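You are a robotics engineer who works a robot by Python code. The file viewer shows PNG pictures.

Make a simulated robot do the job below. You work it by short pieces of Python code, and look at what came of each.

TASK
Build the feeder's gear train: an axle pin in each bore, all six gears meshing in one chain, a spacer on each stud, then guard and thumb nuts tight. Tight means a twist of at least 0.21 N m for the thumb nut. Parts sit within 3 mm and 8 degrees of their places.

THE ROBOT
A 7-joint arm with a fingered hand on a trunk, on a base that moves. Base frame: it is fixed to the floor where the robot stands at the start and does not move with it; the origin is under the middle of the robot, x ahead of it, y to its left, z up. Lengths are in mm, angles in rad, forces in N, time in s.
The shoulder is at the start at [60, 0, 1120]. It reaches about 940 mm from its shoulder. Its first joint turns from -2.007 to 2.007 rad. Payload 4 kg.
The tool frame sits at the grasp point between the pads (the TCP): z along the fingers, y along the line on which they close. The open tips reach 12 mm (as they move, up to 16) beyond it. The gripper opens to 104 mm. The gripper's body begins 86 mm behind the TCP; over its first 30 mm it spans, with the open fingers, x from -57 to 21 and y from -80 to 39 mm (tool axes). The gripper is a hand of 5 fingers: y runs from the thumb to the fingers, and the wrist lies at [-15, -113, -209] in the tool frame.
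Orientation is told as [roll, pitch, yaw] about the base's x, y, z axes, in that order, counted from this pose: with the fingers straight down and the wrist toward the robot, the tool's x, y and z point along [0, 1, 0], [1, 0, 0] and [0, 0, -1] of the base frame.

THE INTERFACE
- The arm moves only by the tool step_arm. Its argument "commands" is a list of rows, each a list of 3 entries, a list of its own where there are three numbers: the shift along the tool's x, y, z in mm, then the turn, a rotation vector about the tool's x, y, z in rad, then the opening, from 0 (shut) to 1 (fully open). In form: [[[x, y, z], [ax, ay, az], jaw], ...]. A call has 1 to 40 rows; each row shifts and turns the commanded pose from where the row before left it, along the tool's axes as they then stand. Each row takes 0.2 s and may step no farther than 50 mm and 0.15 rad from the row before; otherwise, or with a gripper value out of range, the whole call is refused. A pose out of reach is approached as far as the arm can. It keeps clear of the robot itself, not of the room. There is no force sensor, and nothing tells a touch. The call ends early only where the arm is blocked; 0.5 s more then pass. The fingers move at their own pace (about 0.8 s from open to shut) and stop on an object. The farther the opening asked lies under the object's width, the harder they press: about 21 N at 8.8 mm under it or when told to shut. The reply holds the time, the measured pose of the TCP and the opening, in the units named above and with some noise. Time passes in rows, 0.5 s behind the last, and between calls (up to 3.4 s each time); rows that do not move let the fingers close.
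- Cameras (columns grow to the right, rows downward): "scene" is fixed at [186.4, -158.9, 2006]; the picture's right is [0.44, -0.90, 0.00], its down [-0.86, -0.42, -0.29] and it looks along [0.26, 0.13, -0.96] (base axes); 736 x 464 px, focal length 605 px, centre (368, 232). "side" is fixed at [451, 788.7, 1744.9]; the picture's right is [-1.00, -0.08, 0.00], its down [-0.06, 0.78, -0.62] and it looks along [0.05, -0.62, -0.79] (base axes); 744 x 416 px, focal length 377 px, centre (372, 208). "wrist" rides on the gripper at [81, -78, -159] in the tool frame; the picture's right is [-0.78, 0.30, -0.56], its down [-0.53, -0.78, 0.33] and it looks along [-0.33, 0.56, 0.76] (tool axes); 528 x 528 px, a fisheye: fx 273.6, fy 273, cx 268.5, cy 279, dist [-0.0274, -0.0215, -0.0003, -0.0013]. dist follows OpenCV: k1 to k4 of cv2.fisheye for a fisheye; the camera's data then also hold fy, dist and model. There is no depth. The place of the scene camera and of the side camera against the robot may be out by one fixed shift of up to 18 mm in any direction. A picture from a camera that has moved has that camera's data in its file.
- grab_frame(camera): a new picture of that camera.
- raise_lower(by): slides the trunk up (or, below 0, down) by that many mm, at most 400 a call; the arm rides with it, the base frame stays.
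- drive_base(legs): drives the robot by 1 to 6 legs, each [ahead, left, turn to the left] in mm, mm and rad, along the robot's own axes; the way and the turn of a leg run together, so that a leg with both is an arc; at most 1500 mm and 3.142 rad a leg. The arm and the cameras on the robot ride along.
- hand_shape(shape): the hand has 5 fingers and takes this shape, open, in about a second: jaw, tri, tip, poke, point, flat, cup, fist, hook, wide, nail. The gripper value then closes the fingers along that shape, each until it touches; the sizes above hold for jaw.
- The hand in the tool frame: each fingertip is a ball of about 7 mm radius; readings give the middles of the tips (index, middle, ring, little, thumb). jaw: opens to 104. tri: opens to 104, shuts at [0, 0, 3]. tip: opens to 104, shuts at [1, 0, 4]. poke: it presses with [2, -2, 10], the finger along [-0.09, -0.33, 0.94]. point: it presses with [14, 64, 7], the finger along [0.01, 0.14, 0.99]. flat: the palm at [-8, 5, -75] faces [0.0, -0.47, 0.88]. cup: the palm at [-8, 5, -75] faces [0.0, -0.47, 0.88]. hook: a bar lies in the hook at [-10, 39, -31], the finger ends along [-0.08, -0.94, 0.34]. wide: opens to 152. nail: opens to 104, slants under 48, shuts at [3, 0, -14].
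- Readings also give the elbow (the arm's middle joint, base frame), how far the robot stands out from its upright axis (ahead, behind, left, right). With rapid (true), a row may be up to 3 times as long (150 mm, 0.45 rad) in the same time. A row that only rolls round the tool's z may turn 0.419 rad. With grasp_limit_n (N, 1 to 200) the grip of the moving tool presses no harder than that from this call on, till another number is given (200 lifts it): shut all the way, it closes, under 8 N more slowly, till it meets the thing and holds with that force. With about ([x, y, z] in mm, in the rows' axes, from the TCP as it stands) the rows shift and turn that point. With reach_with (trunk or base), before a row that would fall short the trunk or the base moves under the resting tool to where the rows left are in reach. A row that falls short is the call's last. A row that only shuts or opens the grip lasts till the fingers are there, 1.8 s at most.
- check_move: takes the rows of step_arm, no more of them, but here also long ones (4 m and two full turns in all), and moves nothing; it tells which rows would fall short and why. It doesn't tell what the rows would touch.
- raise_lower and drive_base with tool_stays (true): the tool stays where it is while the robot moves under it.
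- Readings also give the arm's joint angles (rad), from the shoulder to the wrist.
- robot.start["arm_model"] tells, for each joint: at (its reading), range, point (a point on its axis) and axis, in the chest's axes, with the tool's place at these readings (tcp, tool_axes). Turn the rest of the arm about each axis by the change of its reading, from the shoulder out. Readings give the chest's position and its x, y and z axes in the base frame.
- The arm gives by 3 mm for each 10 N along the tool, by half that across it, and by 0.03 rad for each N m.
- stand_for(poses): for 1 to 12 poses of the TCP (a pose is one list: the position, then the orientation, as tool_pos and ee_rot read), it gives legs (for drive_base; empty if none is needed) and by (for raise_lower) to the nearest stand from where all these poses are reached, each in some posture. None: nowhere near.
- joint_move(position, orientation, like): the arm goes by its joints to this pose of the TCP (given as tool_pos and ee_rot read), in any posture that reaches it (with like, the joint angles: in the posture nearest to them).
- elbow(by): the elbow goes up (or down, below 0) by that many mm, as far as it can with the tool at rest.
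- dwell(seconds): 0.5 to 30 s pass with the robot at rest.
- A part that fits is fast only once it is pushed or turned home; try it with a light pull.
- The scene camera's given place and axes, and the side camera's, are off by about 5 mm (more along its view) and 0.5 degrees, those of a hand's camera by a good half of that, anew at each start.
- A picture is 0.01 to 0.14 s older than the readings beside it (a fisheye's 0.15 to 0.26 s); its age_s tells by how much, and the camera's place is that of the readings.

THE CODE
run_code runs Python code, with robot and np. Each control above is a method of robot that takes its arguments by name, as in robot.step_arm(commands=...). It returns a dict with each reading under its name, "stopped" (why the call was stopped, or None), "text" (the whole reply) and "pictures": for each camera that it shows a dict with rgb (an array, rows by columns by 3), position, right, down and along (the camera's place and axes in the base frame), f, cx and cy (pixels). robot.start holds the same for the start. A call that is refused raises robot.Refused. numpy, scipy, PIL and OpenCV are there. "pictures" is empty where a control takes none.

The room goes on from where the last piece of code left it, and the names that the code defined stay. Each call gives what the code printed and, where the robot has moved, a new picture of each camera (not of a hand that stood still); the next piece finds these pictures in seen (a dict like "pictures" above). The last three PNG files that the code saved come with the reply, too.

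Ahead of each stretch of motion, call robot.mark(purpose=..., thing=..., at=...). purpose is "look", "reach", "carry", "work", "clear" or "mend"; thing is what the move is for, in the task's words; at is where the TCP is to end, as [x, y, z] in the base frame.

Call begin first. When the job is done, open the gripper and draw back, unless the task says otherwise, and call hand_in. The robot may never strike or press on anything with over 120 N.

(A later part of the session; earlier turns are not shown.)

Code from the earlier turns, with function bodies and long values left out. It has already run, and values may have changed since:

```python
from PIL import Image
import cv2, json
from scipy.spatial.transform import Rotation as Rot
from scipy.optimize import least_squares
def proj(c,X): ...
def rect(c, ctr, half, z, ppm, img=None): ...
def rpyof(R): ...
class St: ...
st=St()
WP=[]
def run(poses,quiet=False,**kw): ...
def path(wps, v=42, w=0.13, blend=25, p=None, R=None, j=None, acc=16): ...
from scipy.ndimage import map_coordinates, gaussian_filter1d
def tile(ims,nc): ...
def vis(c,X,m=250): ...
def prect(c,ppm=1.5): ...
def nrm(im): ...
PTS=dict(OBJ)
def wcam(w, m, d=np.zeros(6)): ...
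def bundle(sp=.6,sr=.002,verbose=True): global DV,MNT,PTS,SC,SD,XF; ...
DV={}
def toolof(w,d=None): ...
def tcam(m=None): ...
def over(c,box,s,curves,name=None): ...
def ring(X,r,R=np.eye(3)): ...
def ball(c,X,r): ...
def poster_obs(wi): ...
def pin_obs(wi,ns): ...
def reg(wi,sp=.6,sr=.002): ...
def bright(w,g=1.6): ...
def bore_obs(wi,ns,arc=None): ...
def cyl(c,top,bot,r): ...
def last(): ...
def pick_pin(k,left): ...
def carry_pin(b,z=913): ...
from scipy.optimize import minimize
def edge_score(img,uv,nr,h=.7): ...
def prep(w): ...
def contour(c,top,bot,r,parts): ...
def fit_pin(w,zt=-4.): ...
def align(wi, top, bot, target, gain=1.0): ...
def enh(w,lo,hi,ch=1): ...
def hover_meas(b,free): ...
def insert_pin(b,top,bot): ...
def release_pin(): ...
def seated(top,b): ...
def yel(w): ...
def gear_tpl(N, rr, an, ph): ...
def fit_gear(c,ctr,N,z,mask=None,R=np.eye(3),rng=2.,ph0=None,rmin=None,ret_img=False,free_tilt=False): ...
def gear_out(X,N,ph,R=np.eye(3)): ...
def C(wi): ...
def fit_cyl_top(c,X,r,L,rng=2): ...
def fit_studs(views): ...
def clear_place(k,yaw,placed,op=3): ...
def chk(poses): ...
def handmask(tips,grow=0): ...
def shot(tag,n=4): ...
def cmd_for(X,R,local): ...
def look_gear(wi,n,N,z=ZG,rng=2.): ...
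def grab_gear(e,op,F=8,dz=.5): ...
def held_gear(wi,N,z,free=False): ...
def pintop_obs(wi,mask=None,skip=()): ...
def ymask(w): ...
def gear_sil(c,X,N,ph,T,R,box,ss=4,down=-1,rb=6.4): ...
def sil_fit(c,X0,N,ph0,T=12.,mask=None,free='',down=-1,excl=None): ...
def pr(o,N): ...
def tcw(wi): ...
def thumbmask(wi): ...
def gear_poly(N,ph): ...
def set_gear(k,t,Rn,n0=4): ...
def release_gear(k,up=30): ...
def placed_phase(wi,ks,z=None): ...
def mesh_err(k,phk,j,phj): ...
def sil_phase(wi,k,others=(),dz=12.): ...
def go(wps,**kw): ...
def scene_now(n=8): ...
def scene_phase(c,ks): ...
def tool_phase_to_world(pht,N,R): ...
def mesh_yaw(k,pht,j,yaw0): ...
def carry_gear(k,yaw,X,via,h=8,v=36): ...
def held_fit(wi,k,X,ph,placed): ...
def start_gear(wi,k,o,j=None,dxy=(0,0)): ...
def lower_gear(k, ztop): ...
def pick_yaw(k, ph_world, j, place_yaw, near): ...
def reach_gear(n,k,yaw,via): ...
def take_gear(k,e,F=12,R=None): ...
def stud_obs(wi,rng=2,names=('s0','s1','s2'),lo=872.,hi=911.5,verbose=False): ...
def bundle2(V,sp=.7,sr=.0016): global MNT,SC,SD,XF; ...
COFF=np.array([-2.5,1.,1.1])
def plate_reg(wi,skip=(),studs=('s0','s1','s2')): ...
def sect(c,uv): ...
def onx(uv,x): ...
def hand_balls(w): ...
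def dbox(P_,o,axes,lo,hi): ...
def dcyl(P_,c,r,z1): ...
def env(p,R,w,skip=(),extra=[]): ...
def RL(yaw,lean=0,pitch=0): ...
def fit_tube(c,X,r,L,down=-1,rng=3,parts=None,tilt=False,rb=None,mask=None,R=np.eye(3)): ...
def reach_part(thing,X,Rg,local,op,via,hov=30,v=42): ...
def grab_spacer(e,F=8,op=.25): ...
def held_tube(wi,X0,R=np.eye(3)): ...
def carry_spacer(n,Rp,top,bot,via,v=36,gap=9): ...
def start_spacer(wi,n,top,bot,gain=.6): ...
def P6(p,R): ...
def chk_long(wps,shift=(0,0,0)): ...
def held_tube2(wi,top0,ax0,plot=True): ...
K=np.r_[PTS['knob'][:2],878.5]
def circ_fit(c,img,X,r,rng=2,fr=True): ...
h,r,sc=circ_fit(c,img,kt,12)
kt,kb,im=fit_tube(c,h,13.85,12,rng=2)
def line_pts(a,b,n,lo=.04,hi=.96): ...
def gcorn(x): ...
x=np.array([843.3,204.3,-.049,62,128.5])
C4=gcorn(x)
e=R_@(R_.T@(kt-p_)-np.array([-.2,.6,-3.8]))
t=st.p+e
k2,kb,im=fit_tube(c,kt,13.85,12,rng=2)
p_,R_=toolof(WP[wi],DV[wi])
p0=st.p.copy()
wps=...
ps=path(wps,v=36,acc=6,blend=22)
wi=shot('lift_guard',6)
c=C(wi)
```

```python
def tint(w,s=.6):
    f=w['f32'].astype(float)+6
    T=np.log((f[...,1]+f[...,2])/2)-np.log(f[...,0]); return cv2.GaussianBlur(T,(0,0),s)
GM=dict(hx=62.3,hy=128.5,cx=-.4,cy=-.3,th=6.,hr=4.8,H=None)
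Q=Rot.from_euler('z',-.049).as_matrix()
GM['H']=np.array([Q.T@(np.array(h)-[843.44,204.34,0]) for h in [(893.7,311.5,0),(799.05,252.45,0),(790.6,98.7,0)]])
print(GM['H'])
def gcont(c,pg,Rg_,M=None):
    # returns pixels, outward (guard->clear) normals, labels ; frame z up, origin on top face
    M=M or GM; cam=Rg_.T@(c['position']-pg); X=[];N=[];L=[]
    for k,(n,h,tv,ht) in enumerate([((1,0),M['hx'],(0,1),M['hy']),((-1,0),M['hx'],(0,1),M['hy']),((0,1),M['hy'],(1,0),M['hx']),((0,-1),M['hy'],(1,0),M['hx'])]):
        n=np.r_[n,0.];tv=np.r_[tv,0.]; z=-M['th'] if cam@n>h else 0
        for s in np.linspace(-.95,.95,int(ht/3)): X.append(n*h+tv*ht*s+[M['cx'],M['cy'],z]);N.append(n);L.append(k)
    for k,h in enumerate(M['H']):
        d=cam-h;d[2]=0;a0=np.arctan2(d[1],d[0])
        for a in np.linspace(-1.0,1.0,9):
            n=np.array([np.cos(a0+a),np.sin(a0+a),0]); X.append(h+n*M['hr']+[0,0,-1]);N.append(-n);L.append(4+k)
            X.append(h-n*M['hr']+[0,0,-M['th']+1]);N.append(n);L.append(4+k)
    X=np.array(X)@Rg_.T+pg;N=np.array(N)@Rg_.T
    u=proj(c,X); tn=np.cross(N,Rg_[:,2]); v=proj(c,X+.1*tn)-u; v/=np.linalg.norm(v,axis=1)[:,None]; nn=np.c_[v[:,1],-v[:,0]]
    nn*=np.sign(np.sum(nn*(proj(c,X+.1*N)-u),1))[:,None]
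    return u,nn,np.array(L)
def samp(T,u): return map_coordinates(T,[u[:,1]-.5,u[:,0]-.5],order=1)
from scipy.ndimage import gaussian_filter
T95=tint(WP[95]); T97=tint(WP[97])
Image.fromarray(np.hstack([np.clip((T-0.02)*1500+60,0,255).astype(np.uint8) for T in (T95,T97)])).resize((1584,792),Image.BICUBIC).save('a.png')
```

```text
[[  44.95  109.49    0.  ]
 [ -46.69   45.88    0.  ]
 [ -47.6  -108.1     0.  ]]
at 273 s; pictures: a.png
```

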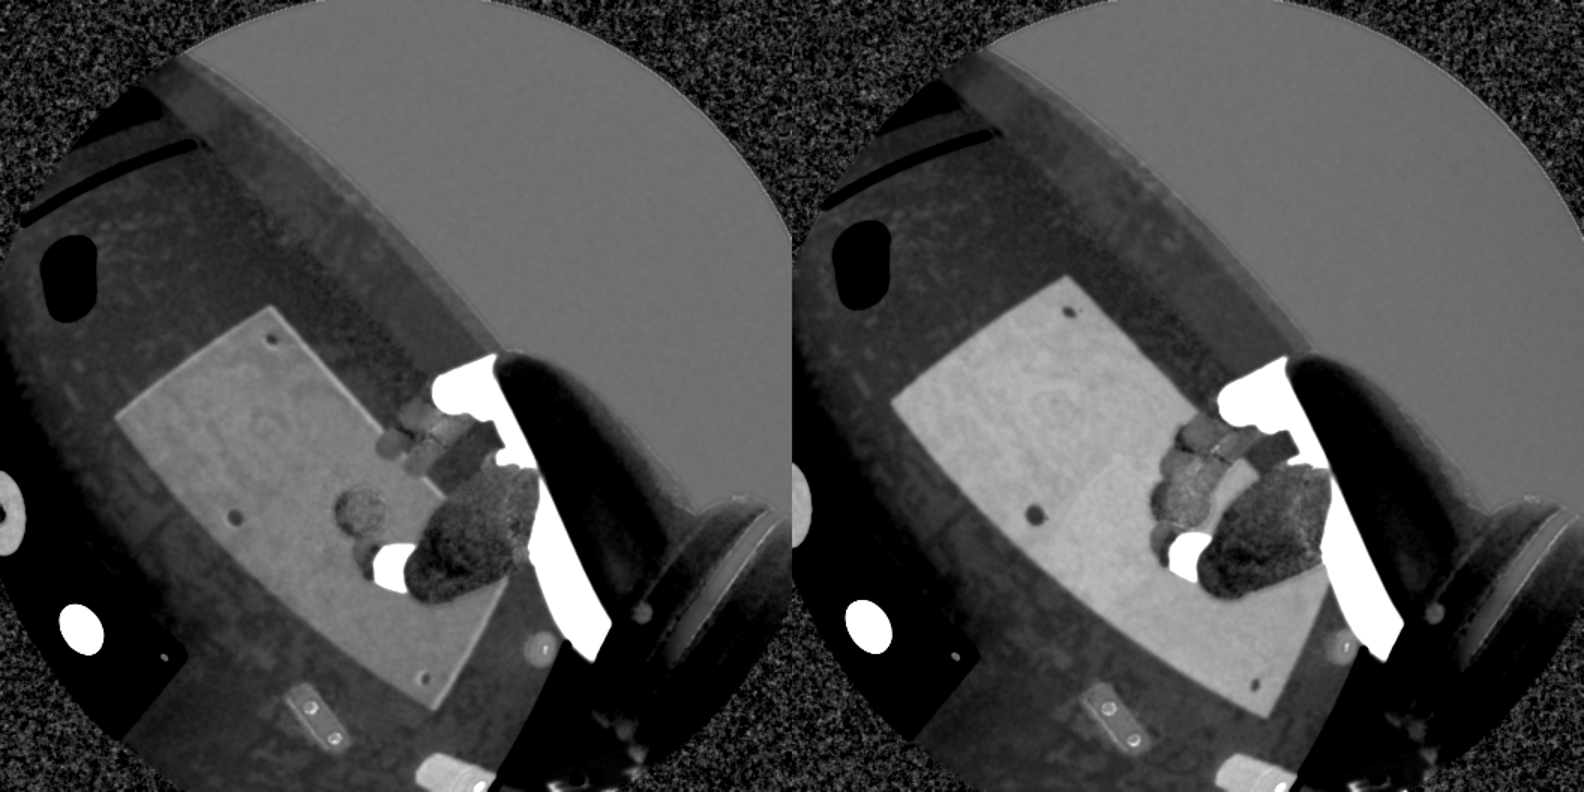

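```python
def hmask(wi):
    m=WP[wi]['mask'].astype(np.uint8).copy(); return m
print(WP[97]['mask'].dtype,WP[97]['mask'].mean(),WP[97]['mask'][100,100],WP[97]['mask'][350,400])
def fit_guard(wi,pg,Rg_,M=None,free=False,T=None,c=None,wt=None,stages=(3,1.5,.7),prior=0):
    M=dict(M or GM); c=c or tcw(wi); T0=tint(WP[wi]) if T is None else T
    hm=np.ones((528,528),np.uint8); cv2.fillPoly(hm,[np.array([[236,340],[240,300],[270,255],[335,222],[420,260],[527,330],[527,527],[420,527],[385,455],[352,385],[300,410],[265,405],[232,375]])],0)
    def unpack(x):
        M2=dict(M)
        if free: M2['H']=M['H']+np.c_[x[6:12].reshape(3,2),np.zeros(3)]; M2['hr']=M['hr']+x[12]
        return pg+x[:3],Rot.from_rotvec(x[3:6]/100).as_matrix()@Rg_,M2
    x=np.zeros(13 if free else 6)
    for s in stages:
        Ts=gaussian_filter(T0,s*.7)
        u,n,L=gcont(c,*unpack(x)); ok=hm[np.clip(u[:,1],0,527).astype(int),np.clip(u[:,0],0,527).astype(int)]>0
        if wt is not None: ok&=wt(u,L)
        def f(x):
            u,n,L=gcont(c,*unpack(x)); d=samp(Ts,u-n*s)-samp(Ts,u+n*s); return -np.tanh(d[ok]/.08).mean()+prior*np.sum(x[2:5]**2)
        x=minimize(f,x,method='Powell',options=dict(xtol=.01,ftol=1e-6)).x
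    p2,R2,M2=unpack(x); u,n,L=gcont(c,p2,R2,M2)
    im=np.repeat(np.clip((T0-0.02)*1200+60,0,255).astype(np.uint8)[...,None],3,2)
    return p2,R2,M2,over(dict(rgb=im),(50,160,400,510),3,[(u[ok],(255,0,0))])
# on the table, view 96
p_,R_=toolof(WP[96],DV[96]); pg0=R_.T@(np.array([840.6,203.9,857])-p_); Rg0=R_.T@Rot.from_euler('z',-.049).as_matrix()
pgA,RgA,_,imA=fit_guard(96,pg0,Rg0); print(pg0,pgA,Rot.from_matrix(R_@RgA).as_rotvec(),p_+R_@pgA)
p_,R_=toolof(WP[97],DV[97])
pgB,RgB,_,imB=fit_guard(97,pgA,RgA@Rot.from_euler('z',.04).as_matrix()); print(pgB,Rot.from_matrix(R_@RgB).as_rotvec(),p_+R_@pgB)
pgC,RgC,MC,imB=fit_guard(97,pgB,RgB,free=True,stages=(1,.7)); print(pgC,Rot.from_matrix(R_@RgC).as_rotvec(),MC)
Image.fromarray(np.hstack([imA,imB])).save('a.png')
```

```text
uint8 0.6654399104683195 1 0
[ 0.59 -1.87 16.12] [ 0.32 -1.76 17.42] [ 0.01  0.01 -0.05] [840.77 203.66 855.71]
[ 0.15 -1.62 17.86] [ 0.    0.02 -0.01] [837.66 204.12 881.89]
[ 1.21 -1.11 18.69] [-0.01  0.01 -0.01] {'hx': 62.3, 'hy': 128.5, 'cx': -0.4, 'cy': -0.3, 'th': 6.0, 'hr': np.float64(4.878628052746987), 'H': array([[  46.2 ,  108.73,    0.  ],
       [ -46.96,   44.38,    0.  ],
       [ -47.34, -109.29,    0.  ]])}
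at 273 s; pictures: none, as the robot has not moved
```

```python
# joint model: holes tied to the stud pattern, dims free; view 95/96 on the table, 97 free
SP=np.array([np.r_[PTS['ms%d'%i][:2],0] for i in range(3)]); SPc=SP.mean(0)
def mkM(y):
    Q=Rot.from_euler('z',y[0]/100).as_matrix()
    return dict(hx=y[3],hy=y[4],cx=y[5],cy=y[6],th=y[7],hr=y[8],H=(SP-SPc)@Q.T+[y[1],y[2],0])
hm=np.ones((528,528),np.uint8); cv2.fillPoly(hm,[np.array([[215,340],[240,290],[270,240],[335,222],[420,260],[527,330],[527,527],[420,527],[385,455],[352,385],[300,415],[265,410],[225,385]])],0)
views=[95,96,97]; TS={w:gaussian_filter(tint(WP[w]),.5) for w in views}; CS={w:C(w) for w in views}
def poses(x):
    th=x[7]
    return {95:(np.array([x[9],x[10],851+th]),Rot.from_euler('z',x[11]/100).as_matrix()),96:(np.array([x[12],x[13],851+th+x[21]]),Rot.from_euler('z',x[14]/100).as_matrix()),
            97:(x[15:18],Rot.from_rotvec(x[18:21]/100).as_matrix())}
x0=np.r_[3.8,GM['H'][:,:2].mean(0),62.3,128.5,-.4,-.3,5.5,4.8, 843.44,204.34,-4.9, 840.6,203.9,-4.9, 837.66,204.12,881.9,0,2,-1, 0]
def gc2(c,pg,Rg_,M):
    M2=dict(M); return gcont(c,pg,Rg_,M2)
import types
def gcont(c,pg,Rg_,M=None):
    M=M or GM; cam=Rg_.T@(c['position']-pg); X=[];N=[];L=[]
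    for k,(n,h,tv,ht,m) in enumerate([((1,0),M['hx'],(0,1),M['hy'],42),((-1,0),M['hx'],(0,1),M['hy'],42),((0,1),M['hy'],(1,0),M['hx'],20),((0,-1),M['hy'],(1,0),M['hx'],20)]):
        n=np.r_[n,0.];tv=np.r_[tv,0.]; z=-M['th'] if cam@n>h else 0
        s=np.linspace(-.95,.95,m)[:,None]; X.append(n*h+tv*ht*s+[M['cx'],M['cy'],z]);N.append(np.tile(n,(m,1)));L+= [k]*m
    for k,h in enumerate(M['H']):
        d=cam-h;a=np.arctan2(d[1],d[0])+np.linspace(-1,1,9); n=np.c_[np.cos(a),np.sin(a),0*a]
        X+=[h+n*M['hr']+[0,0,-.7],h-n*M['hr']+[0,0,-M['th']+.7]];N+=[-n,n];L+=[4+k]*18
    X=np.vstack(X)@Rg_.T+pg;N=np.vstack(N)@Rg_.T
    u=proj(c,X); tn=np.cross(N,Rg_[:,2]); v=proj(c,X+.1*tn)-u; v/=np.linalg.norm(v,axis=1)[:,None]; nn=np.c_[v[:,1],-v[:,0]]
    nn*=np.sign(np.sum(nn*(proj(c,X+.1*N)-u),1))[:,None]
    return u,nn,np.array(L)
def edge_obs(T,u,n,rng=3):
    s=np.arange(-rng,rng+.01,.1); V=np.stack([samp(T,u+n*(a-.7))-samp(T,u+n*(a+.7)) for a in s],1); k=V.argmax(1); 
    return u+n*s[k][:,None],V.max(1),(k>0)&(k<len(s)-1)
x=x0.copy()
for it in range(3):
    ob={}
    for w in views:
        u,n,L=gcont(CS[w],*poses(x)[w],mkM(x)); ok=hm[u[:,1].astype(int),u[:,0].astype(int)]>0
        e,v,k=edge_obs(TS[w],u,n,2.5); ob[w]=(e,n,ok&k&(v>.012),L)
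    def res(x):
        o=[]
        for w in views:
            u,_,L=gcont(CS[w],*poses(x)[w],mkM(x)); e,n,ok,L=ob[w]; o.append((np.sum((u-e)*n,1)*(1 if w==97 else .6))[ok]/.25)
        return np.r_[np.concatenate(o),(x[9:11]-x0[9:11])/.3,(x[12:14]-x0[12:14])/.3,x[21]/1.]
    so_=least_squares(res,x,loss='soft_l1'); x=so_.x
print(x.round(2),np.sqrt(np.mean(so_.fun**2)))
GM=mkM(x); print(GM)
u,n,L=gcont(CS[97],*poses(x)[97],GM); e,n,ok,L=ob[97]
for k in range(7): print(k,np.sum((u-e)*n,1)[ok&(L==k)].round(1))
pw,Rw=poses(x)[97]; p_,R_=toolof(WP[97],DV[97]); pg=R_.T@(pw-p_); Rgt=R_.T@Rw; print(pg,Rot.from_matrix(Rw).as_rotvec()*1000)
im=np.repeat(np.clip((TS[97]-0.02)*1200+60,0,255).astype(np.uint8)[...,None],3,2)
over(dict(rgb=im),(50,160,400,510),4,[(u[ok],(255,0,0))],'a.png');
```

```text
[  3.88 -16.38  15.47  61.83 128.29  -1.01   0.41   6.4    4.91 843.03 204.59  -4.81 841.01 203.65  -4.83 837.97 204.28 881.94  -0.66   0.86  -0.92  -1.52] 0.9651020261647052
{'hx': np.float64(61.826663829735374), 'hy': np.float64(128.29281833984717), 'cx': np.float64(-1.0080145366325888), 'cy': np.float64(0.4080558878055475), 'th': np.float64(6.399300613990984), 'hr': np.float64(4.913384038815917), 'H': array([[  45.12,  108.72,    0.  ],
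       [ -47.  ,   45.59,    0.  ],
       [ -47.25, -107.89,    0.  ]])}
0 [ 0.1  0.1  0.2  0.1  0.4 -0.  -0.  -0.1 -0.3 -0.   0.5  0.1 -0.1 -0.3  0.2]
1 [ 0.3 -0.3 -0.1  0.2  0.1  0.4  0.   0.   0.2  0.  -0.2  0.1 -0.2  0.   0.   0.2 -0.1 -0.1  0.   0.1  0.1  0.1 -0.  -0.   0.3 -0.3  0.1 -0.  -0.4  0.2 -0.1
 -0.  -0.  -0.2 -0.  -0.3  0.2 -0.1  0.1  0.5  0.4 -0.1]
2 [-0.1  0.   0.3 -0.1 -0.1 -0.1 -0.1  0.3 -0.1  0.1  0.2  0.4  0.3  0.2  0.6  0.2 -0.  -0.1  0.1 -0.1]
3 [ 0.1  0.1 -0.2  0.1  0.1  0.1 -0.1  0.1  0.   0.1 -0.1  0.   0.2  0.2  0.2]
4 [ 0.3  0.   0.6  0.7  0.1  0.2 -0.1 -0.1 -0.4  0.3  0.2  0.3  0.4  0.6  0.8  0.7  0.4  0.1]
5 [-0.5  0.1  0.1  0.2  0.1  0.2  0.4  0.  -0.2 -0.  -0.5 -0.1  0.3  0.1  0.1  0.2 -0.   0.1]
6 [ 0.  -0.2 -0.2  0.2  0.4  0.1  0.1  0.1  0.3  0.5  1.2  0.9  1.1  0.8  0.8  0.3  0.5 -0. ]
[ 0.23 -1.28 17.81] [-6.63  8.57 -9.2 ]
at 273 s; pictures: a.png
```

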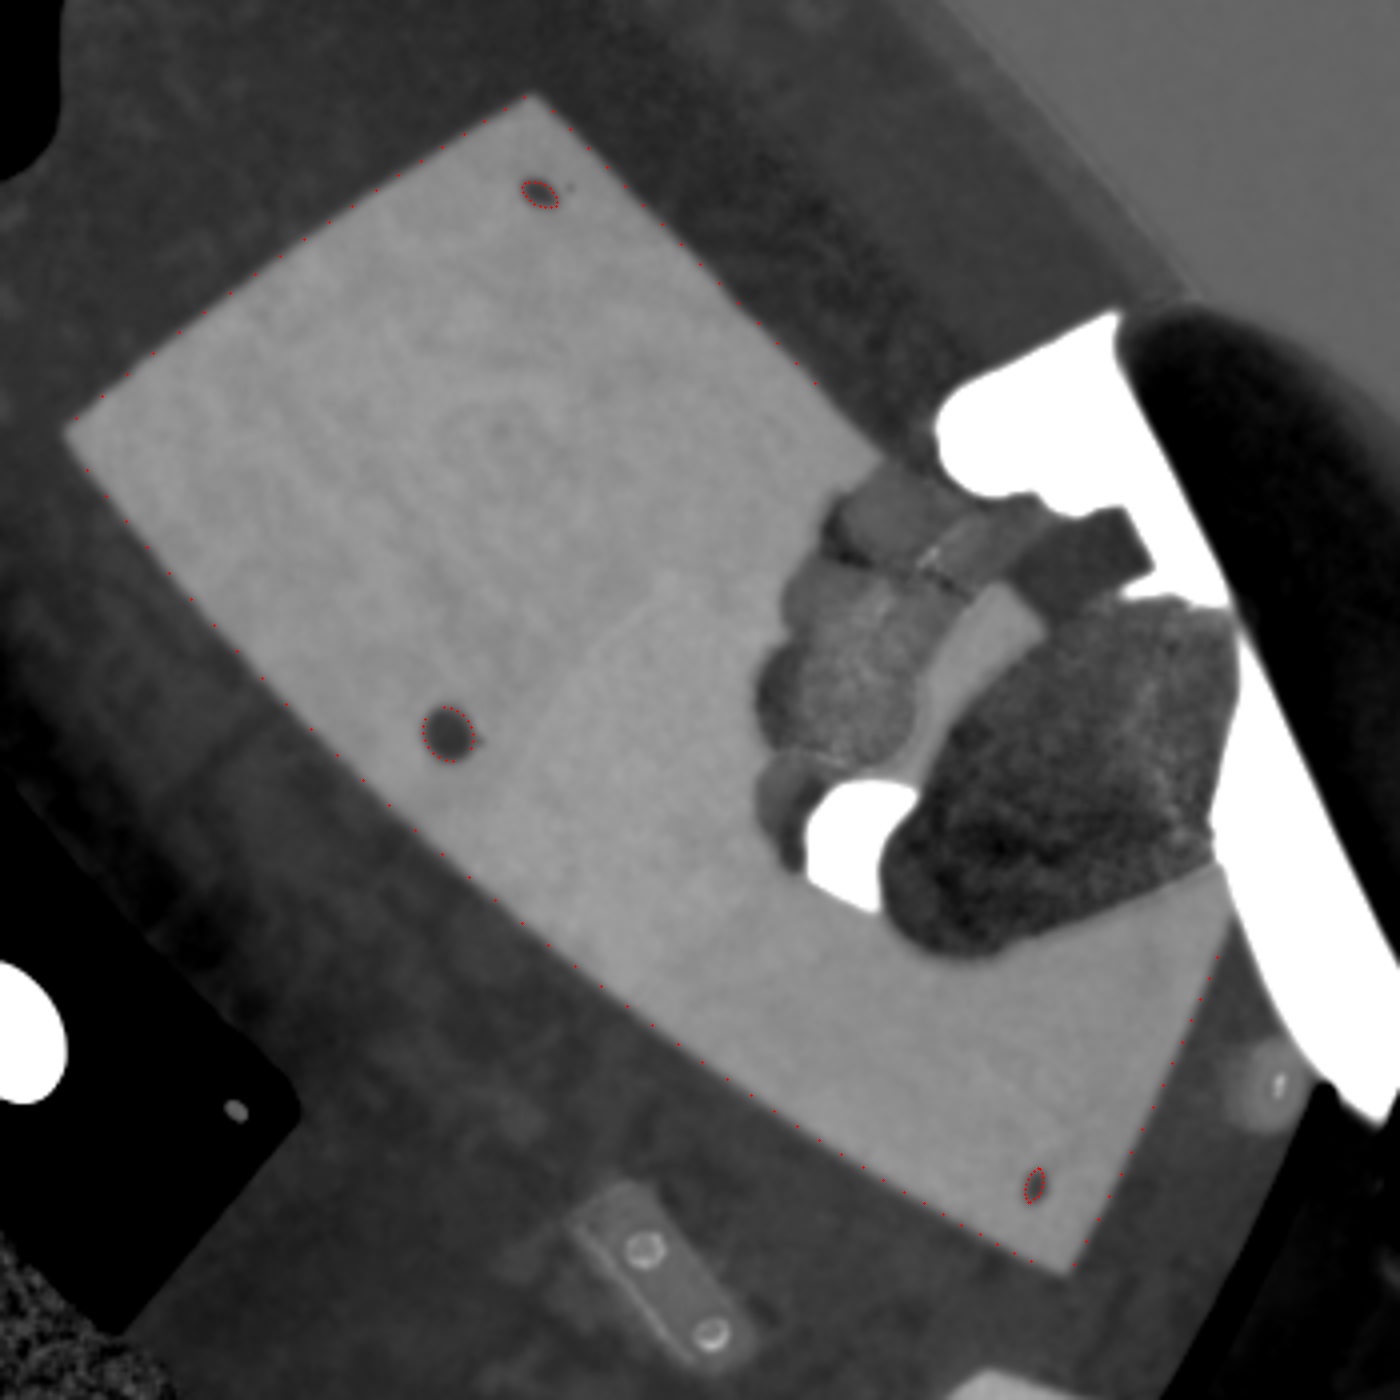

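```python
RGT=Rot.from_euler('z',-x[0]/100).as_matrix(); PGT=SPc-RGT@np.r_[x[1:3],0]; print(PGT)
def guard_cmd(wi,pg,Rgt,ztop):
    p_,R_=toolof(WP[wi],DV[wi]); pc,Rc=WP[wi]['cmd']
    Rn=RGT@Rgt.T; pn=PGT+[0,0,ztop]-Rn@pg
    return pc+(pn-p_),(Rn@R_.T)@Rc
t,Rn=guard_cmd(97,pg,Rgt,930); print(t,rpyof(Rn))
p0=st.p.copy()
wps=[(p0+[-12,0,45],None,0),((785,198,992),None,0),((640,120,1004),None,0),((515,-85,998),Rn,0),(t+[0,0,30],Rn,0),(t,Rn,0)]
go(wps,v=34,acc=6,blend=22)
wi=shot('hov_guard',8); c=plate_reg(wi,studs=[])
T=tint(WP[wi]); u,n,L=gcont(tcw(wi),pg,Rgt)
im=np.repeat(np.clip((T-0.02)*400+60,0,255).astype(np.uint8)[...,None],3,2)
over(dict(rgb=im),(50,160,400,510),3,[(u,(255,0,0))],'a.png');over(bright(c,1.3),(50,160,400,510),3,[(u,(255,0,0))],'b.png');
```

```text
[ 431.11 -169.94    0.  ]
[ 436.33 -171.21  947.33] [ 0.   -0.01  0.22]
t 279.1 pos [432.0, -168.8, 946.8] rot [0.004, -0.004, 0.221] w 18.2 stop None | cmd [ 436.33 -171.21  947.33] [0.004, -0.01, 0.22]
   tips [[8.9, 14.3, 4.1], [-9.0, 14.1, 4.6], [-24.7, -4.4, -64.8], [-37.2, -6.1, -69.6], [0.7, -21.1, 3.4]] q [0.23, 0.34, -0.705, 2.334, -1.742, -0.803, 0.876] chest [89.3, -0.4, 1120.2]
98 hov_guard n 44 tool [ 432.96 -169.65  947.86] [  4.26  -2.97 218.79] -cmd [-3.38  1.56  0.52] d [ 1.12 -0.58 -0.03] [ 1.06 -0.73 -0.51] rms 0.04
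  q 0 [ 0.39 -0.46]  q 1 [0.44 1.56]  q 2 [0.25 0.39]  q 4 [0.28 0.4 ]  q 5 [ 0.12 -0.4 ]

98 hov_guard n 49 tool [ 432.75 -169.94  947.88] [  4.61  -3.15 219.66] -cmd [-3.58  1.28  0.54] d [ 0.84 -1.    0.  ] [ 1.45 -0.83  0.37] rms 0.19
at 279 s; pictures: scene, wrist, side, a.png, b.png
```

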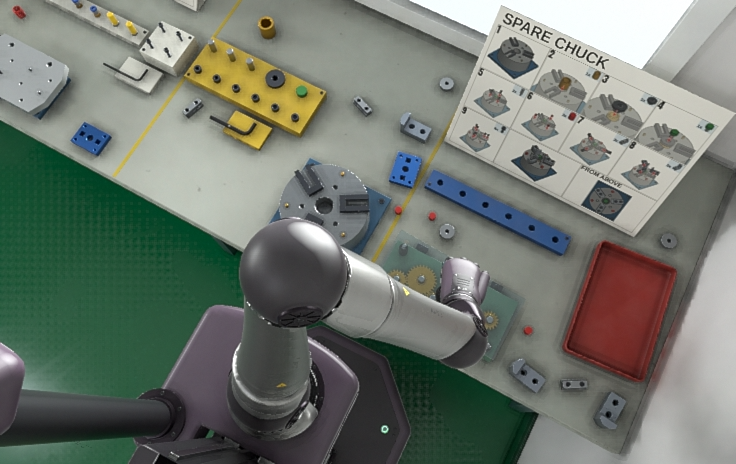

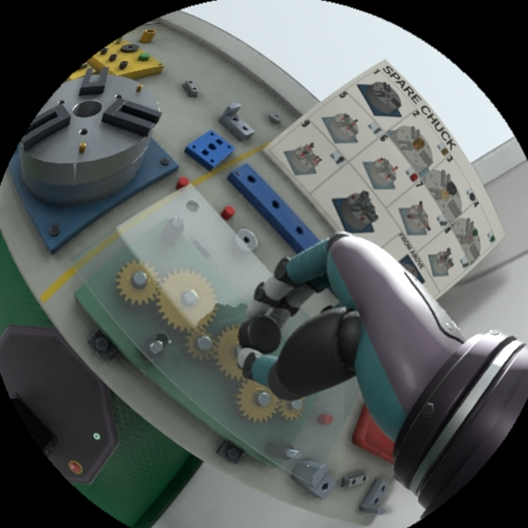

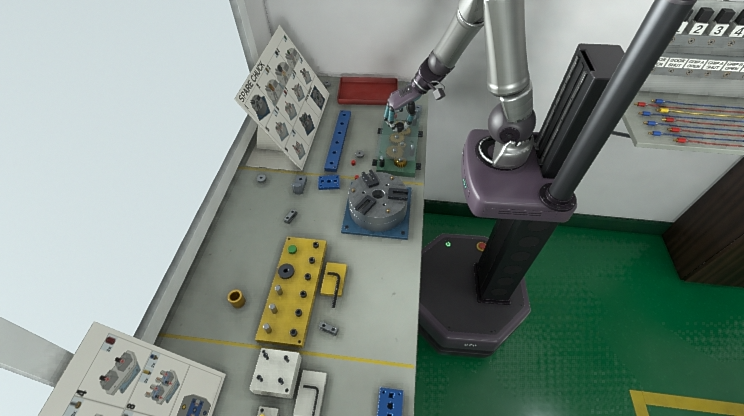

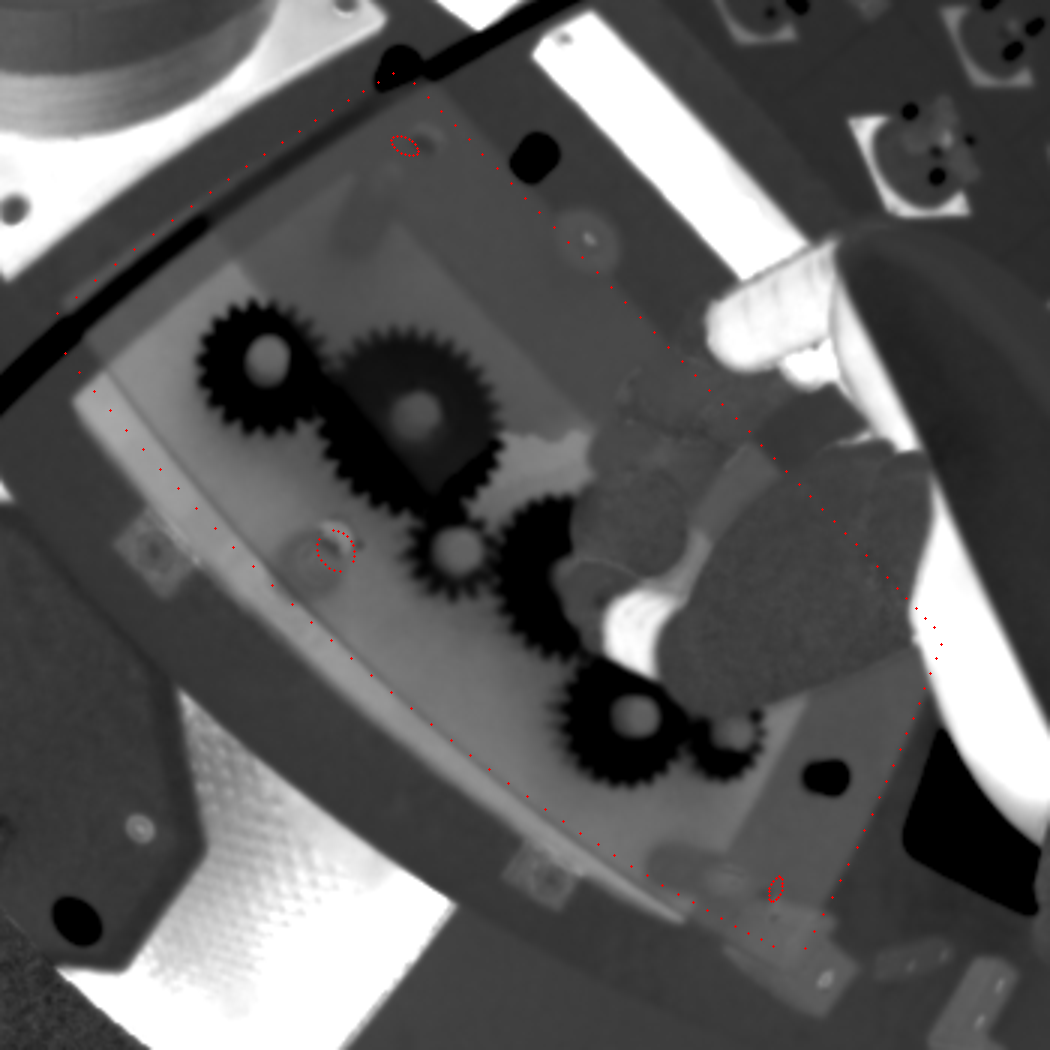

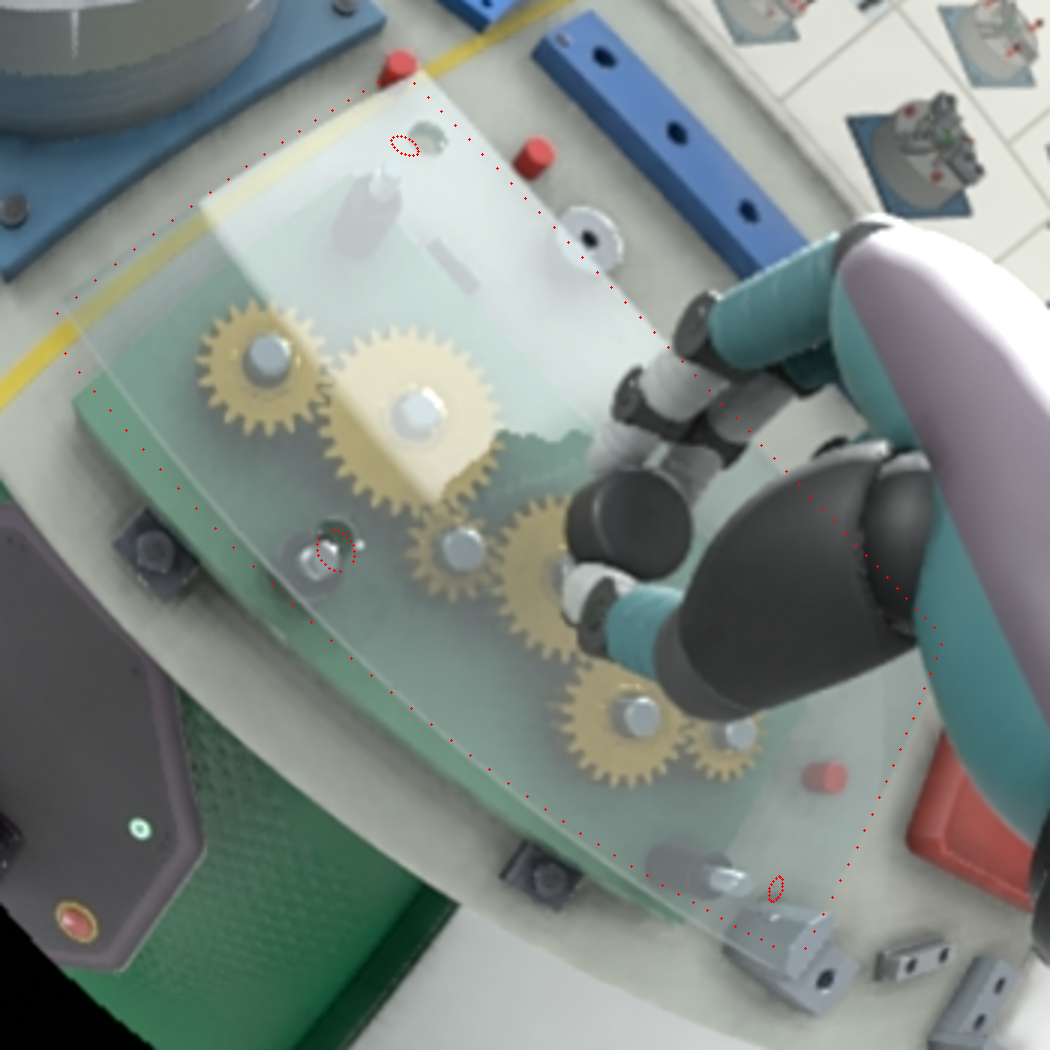

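```python
def fit_guard2(wi,pg,Rgt,yaws=np.arange(-.08,.081,.01),pri=(.7,.012),plot=True):
    c=tcw(wi); f32=WP[wi]['f32'].astype(float); T=tint(WP[wi],.3)
    ch=[gaussian_filter(np.log(f32.mean(2)+6),.4)*1.0,gaussian_filter(T,.6)*3.]
    def un(x): return pg+x[:3],Rgt@Rot.from_rotvec(x[3:6]/100).as_matrix()
    def score(u,n): return np.tanh(np.sqrt(sum((samp(I,u-n*.8)-samp(I,u+n*.8))**2 for I in ch))/.08)
    def f(x,ok):
        u,n,L=gcont(c,*un(x)); return -score(u,n)[ok].mean()+.004*((x[0]**2+x[1]**2)/1.5**2+(x[2]/pri[0])**2+(x[3]**2+x[4]**2)/(100*pri[1])**2)
    best=[]
    for a in yaws:
        x=np.array([0,0,0,0,0,a*100]); u,n,L=gcont(c,*un(x)); ok=hm[u[:,1].astype(int),u[:,0].astype(int)]>0; best.append((f(x,ok),a))
    best.sort(); R=[]
    for _,a in best[:3]:
        x=np.array([0,0,0,0,0,a*100]); u,n,L=gcont(c,*un(x)); ok=hm[u[:,1].astype(int),u[:,0].astype(int)]>0
        s=minimize(f,x,args=(ok,),method='Nelder-Mead',options=dict(xatol=.02,fatol=1e-5,maxfev=1500,initial_simplex=x+np.vstack([np.zeros(6),np.eye(6)*.6]))); R.append((s.fun,s.x,ok))
    R.sort(key=lambda r:r[0]); 
    for r in R: print(round(r[0],3),r[1])
    p2,R2=un(R[0][1]); u,n,L=gcont(c,p2,R2); ok=R[0][2]
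    p_,R_=toolof(WP[wi],DV[wi]); pw=p_+R_@p2; Rw=R_@R2
    print('origin',pw,'target',PGT,'rot err',Rot.from_matrix(Rw@RGT.T).as_rotvec()*1000)
    for k in range(3): print(' hole',k,pw+Rw@(GM['H'][k]-[0,0,GM['th']])-SP[k])
    if plot:
        b=bright(c,1.3); over(b,(50,160,400,510),3,[(u[ok],(255,0,0))],'a.png'); ims=[]; cw=C(wi)
        for k in range(3):
            m=u[L==4+k].mean(0).astype(int); ims.append(over(b,(m[0]-22,m[1]-20,m[0]+18,m[1]+20),12,[(u[L==4+k],(255,0,0)),(proj(cw,ring(SP[k]+[0,0,913.3],3.3)),(0,0,255))]))
        Image.fromarray(np.hstack(ims)).save('b.png')
    return p2,R2
pg2,Rgt2=fit_guard2(wi,pg,Rgt)
```

```text
-0.884 [-0.53 -0.6   0.11  0.09 -0.14 -5.04]
-0.884 [-0.52 -0.59  0.11  0.06 -0.16 -5.05]
-0.838 [-0.56  0.14 -0.12 -0.06  0.08 -4.04]
origin [ 431.02 -170.55  929.95] target [ 431.11 -169.94    0.  ] rot err [  0.91   4.82 -44.88]
 hole 0 [  4.62  -2.93 923.4 ]
 hole 1 [  2.05   1.37 923.81]
 hole 2 [ -4.83   1.8  923.71]
at 279 s; pictures: a.png, b.png
```

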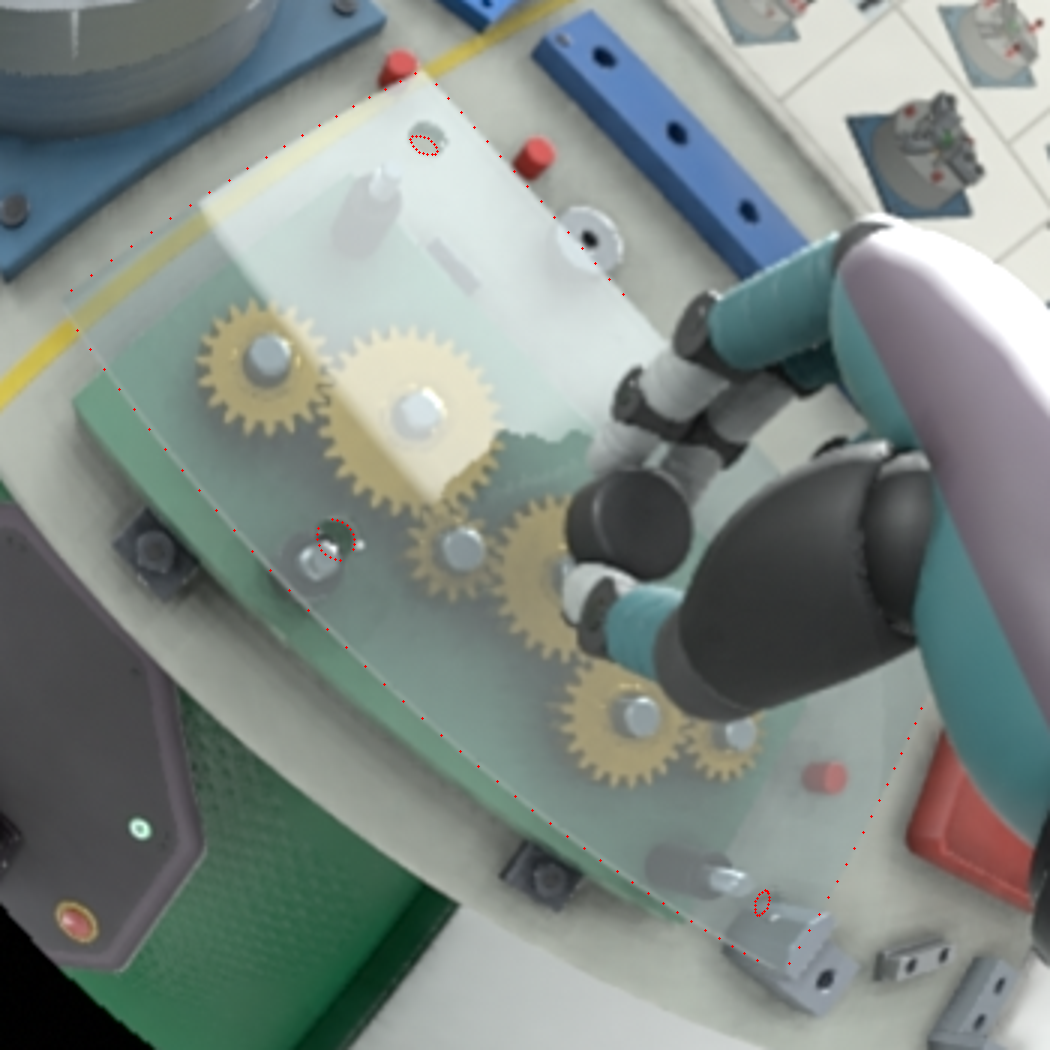

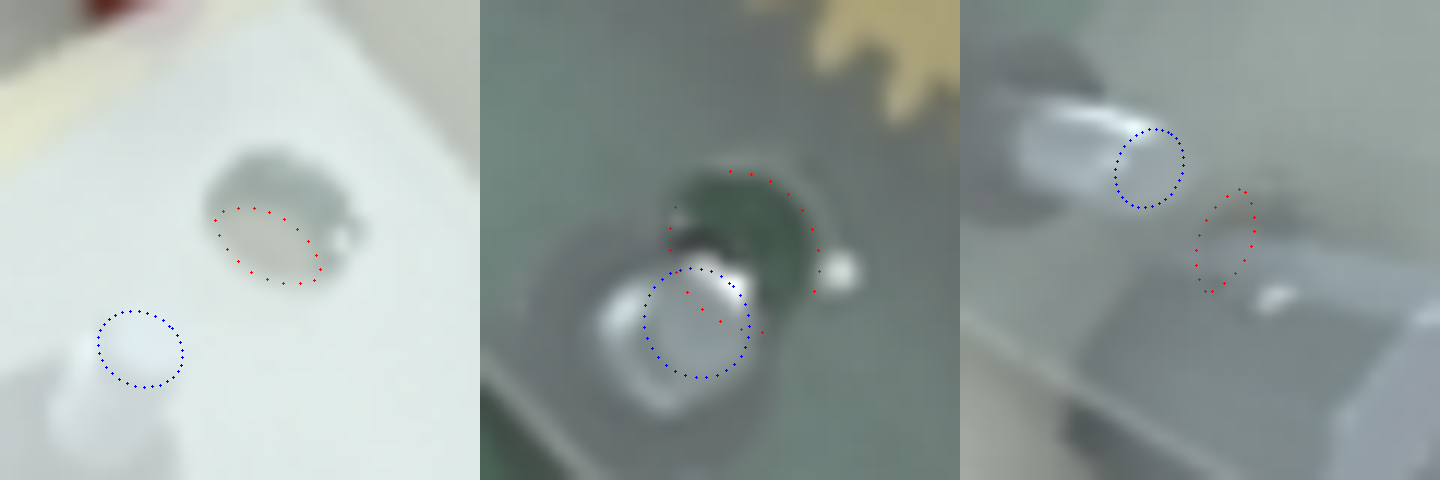

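```python
pg,Rgt=pg2,Rgt2
t,Rn=guard_cmd(wi,pg,Rgt,922.3); print(t,rpyof(Rn))
run(path([(t+[0,0,3],Rn,0),(t,Rn,0)],v=3,w=.012,acc=1.2,blend=2))
wi=shot('low_guard',8); c=plate_reg(wi,studs=[])
pg2,Rgt2=fit_guard2(wi,pg,Rgt,yaws=np.arange(-.04,.041,.01))
```

```text
[ 436.31 -170.51  939.69] [ 0.   -0.01  0.27]
t 280.9 pos [433.0, -168.5, 939.7] rot [0.0, -0.01, 0.266] w 18.1 stop None | cmd [ 436.31 -170.51  939.69] [0.002, -0.014, 0.265]
   tips [[8.9, 14.3, 4.1], [-9.0, 14.1, 4.6], [-24.7, -4.4, -64.8], [-37.2, -6.1, -69.6], [-0.3, -20.4, 3.0]] q [0.257, 0.379, -0.691, 2.327, -1.719, -0.838, 0.803] chest [89.4, -0.4, 1120.2]
99 low_guard n 41 tool [ 433.22 -169.11  940.9 ] [ -0.99 -10.33 264.35] -cmd [-3.09  1.4   1.21] d [ 0.44 -0.38  0.01] [-0.57 -0.65 -0.47] rms 0.04
  q 0 [ 0.24 -0.48]  q 1 [0.37 1.24]  q 2 [0.17 0.35]  q 4 [0.59 0.37]  q 5 [ 0.57 -0.03]

99 low_guard n 46 tool [ 432.84 -169.33  941.13] [ -0.53 -10.07 265.13] -cmd [-3.47  1.17  1.44] d [ 0.08 -0.74  0.3 ] [-0.19 -0.27  0.32] rms 0.17
-0.924 [-0.19  0.04 -0.09  0.1   0.12  2.24]
-0.924 [-0.2   0.04 -0.07  0.1   0.1   2.24]
-0.923 [-0.2   0.04 -0.12  0.04  0.05  2.23]
origin [ 431.37 -170.26  923.29] target [ 431.11 -169.94    0.  ] rot err [-1.3  -1.98 22.95]
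 hole 0 [ -2.2    0.77 916.84]
 hole 1 [ -0.81  -1.38 916.74]
 hole 2 [  2.71  -1.48 916.93]
at 281 s; pictures: scene, wrist, side, a.png, b.png
```

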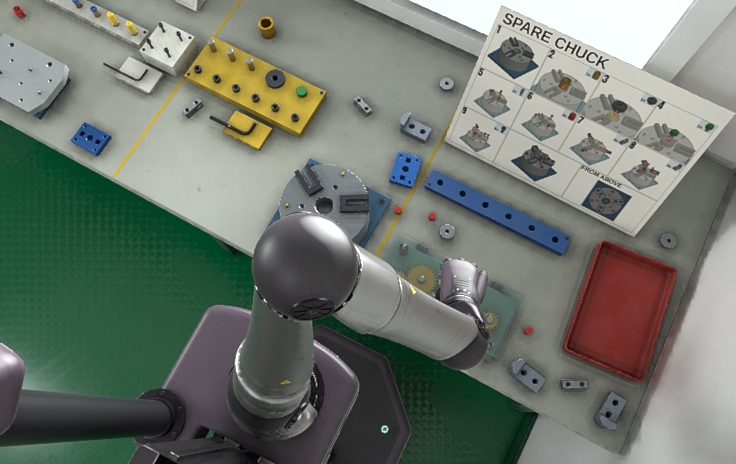

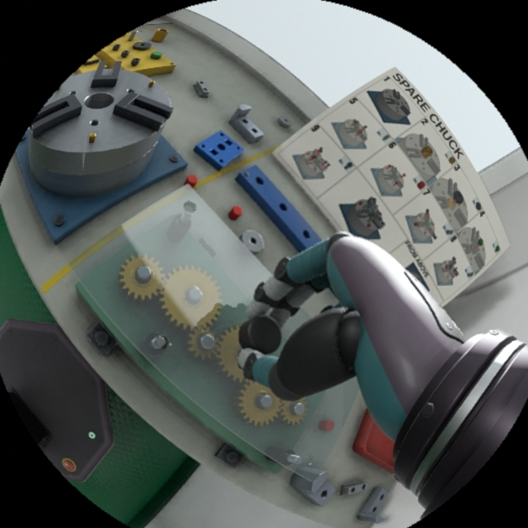

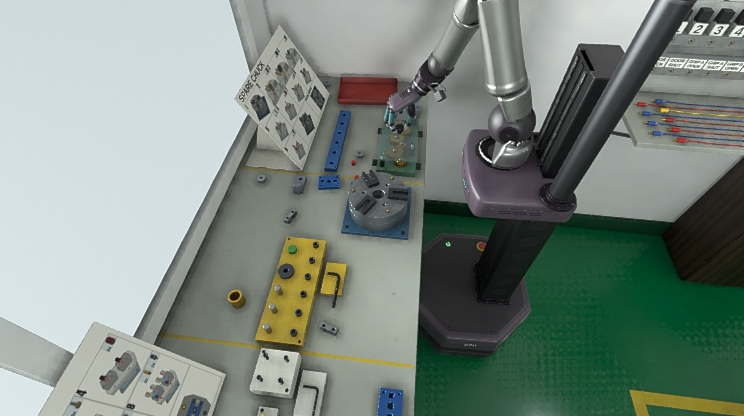

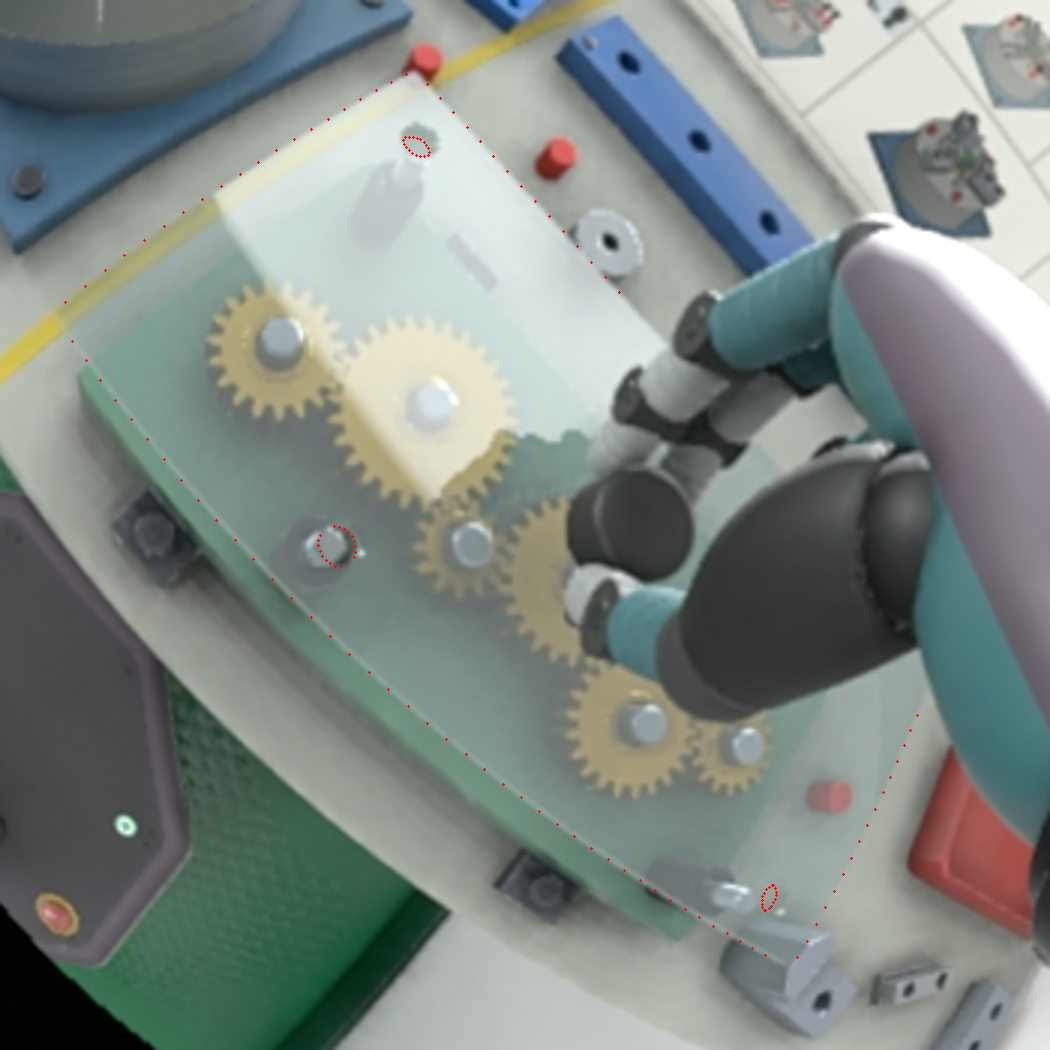

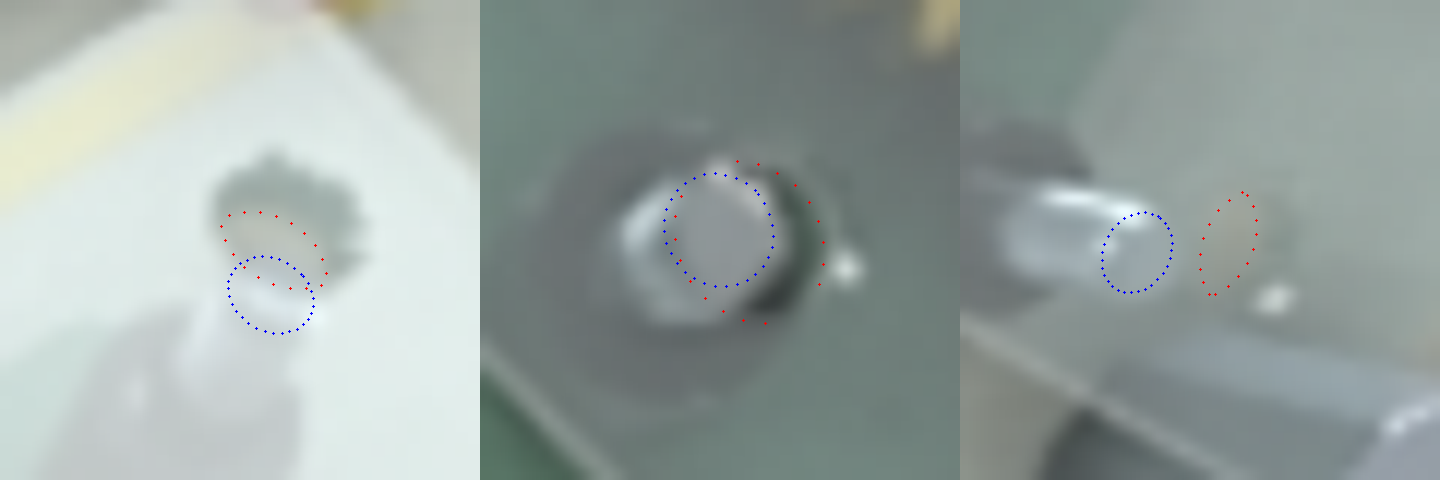

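```python
pg,Rgt=pg2,Rgt2
def gyaw(img,pg,Rgt):
    c=tcam(); f32=img.astype(float); T=tint(dict(f32=f32),.6); ch=[gaussian_filter(np.log(f32.mean(2)+6),.5),gaussian_filter(T,.6)*3.]
    A=np.arange(-.08,.0801,.002); sc=[]
    for a in A:
        u,n,L=gcont(c,pg,Rgt@Rot.from_rotvec([0,0,a]).as_matrix()); ok=hm[u[:,1].astype(int),u[:,0].astype(int)]>0
        sc.append(np.tanh(np.sqrt(sum((samp(I,u-n*.8)-samp(I,u+n*.8))**2 for I in ch))/.08)[ok].mean())
    k=int(np.argmax(sc)); return round(A[k],3),round(sc[k],2)
fr=[]
for i in range(8):
    r=robot.grab_frame(camera='wrist'); fr.append((r.get('clock'),r['pictures']['wrist']['rgb']))
for ck,im in fr: print(ck,gyaw(im,pg,Rgt))
```

```text
None (np.float64(0.0), np.float64(0.91))
None (np.float64(0.0), np.float64(0.91))
None (np.float64(0.0), np.float64(0.9))
None (np.float64(0.0), np.float64(0.91))
None (np.float64(0.0), np.float64(0.91))
None (np.float64(0.0), np.float64(0.91))
None (np.float64(0.0), np.float64(0.91))
None (np.float64(0.0), np.float64(0.9))
at 281 s; pictures: none, as the robot has not moved
```

```python
t,Rn=guard_cmd(wi,pg,Rgt@Rot.from_rotvec([0,0,-.005]).as_matrix(),920.9); print(t,rpyof(Rn))
p0=st.p.copy();R0_=st.R.copy(); rv=Rot.from_matrix(Rn@R0_.T).as_rotvec()
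run([(p0+(t-p0)*s,Rot.from_rotvec(rv*s).as_matrix()@R0_,0) for s in (.1,.35,.65,.9,1)])
wi=shot('low_guard2',8); c=plate_reg(wi,studs=[])
pg2,Rgt2=fit_guard2(wi,pg,Rgt,yaws=np.arange(-.04,.041,.01))
```

```text
[ 436.1  -170.24  937.31] [ 0.   -0.01  0.25]
t 281.9 pos [432.2, -168.1, 940.1] rot [0.002, -0.011, 0.25] w 18.1 stop None | cmd [ 436.1  -170.24  937.31] [0.004, -0.013, 0.247]
   tips [[8.9, 14.3, 4.1], [-9.0, 14.1, 4.6], [-24.7, -4.4, -64.8], [-37.2, -6.1, -69.6], [-0.3, -20.4, 3.0]] q [0.255, 0.38, -0.689, 2.334, -1.702, -0.829, 0.801] chest [89.4, -0.4, 1120.2]
100 low_guard2 n 42 tool [ 432.98 -167.66  938.94] [ -0.21  -8.57 251.63] -cmd [-3.12  2.57  1.63] d [ 0.54 -0.04 -0.65] [0.51 1.85 2.92] rms 0.04
  q 0 [0.53 0.18]  q 1 [0.47 1.24]  q 2 [0.24 0.7 ]  q 4 [0.55 0.46]  q 5 [0.65 0.25]

100 low_guard2 n 47 tool [ 432.59 -168.2   938.93] [  0.18  -8.96 253.27] -cmd [-3.52  2.03  1.62] d [ 0.01 -0.82 -0.66] [0.98 1.57 4.57] rms 0.12
-0.927 [-0.08 -0.03  0.06  0.13 -0.18  0.18]
-0.927 [-0.08 -0.02  0.07  0.14 -0.17  0.17]
-0.927 [-0.08 -0.03  0.06  0.14 -0.16  0.18]
origin [ 431.08 -169.19  921.02] target [ 431.11 -169.94    0.  ] rot err [ 0.39 -2.52 12.86]
 hole 0 [ -1.4    1.38 914.78]
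 hole 1 [ -0.62   0.17 914.52]
 hole 2 [  1.35   0.1  914.45]
at 282 s; pictures: scene, wrist, side, a.png, b.png
```

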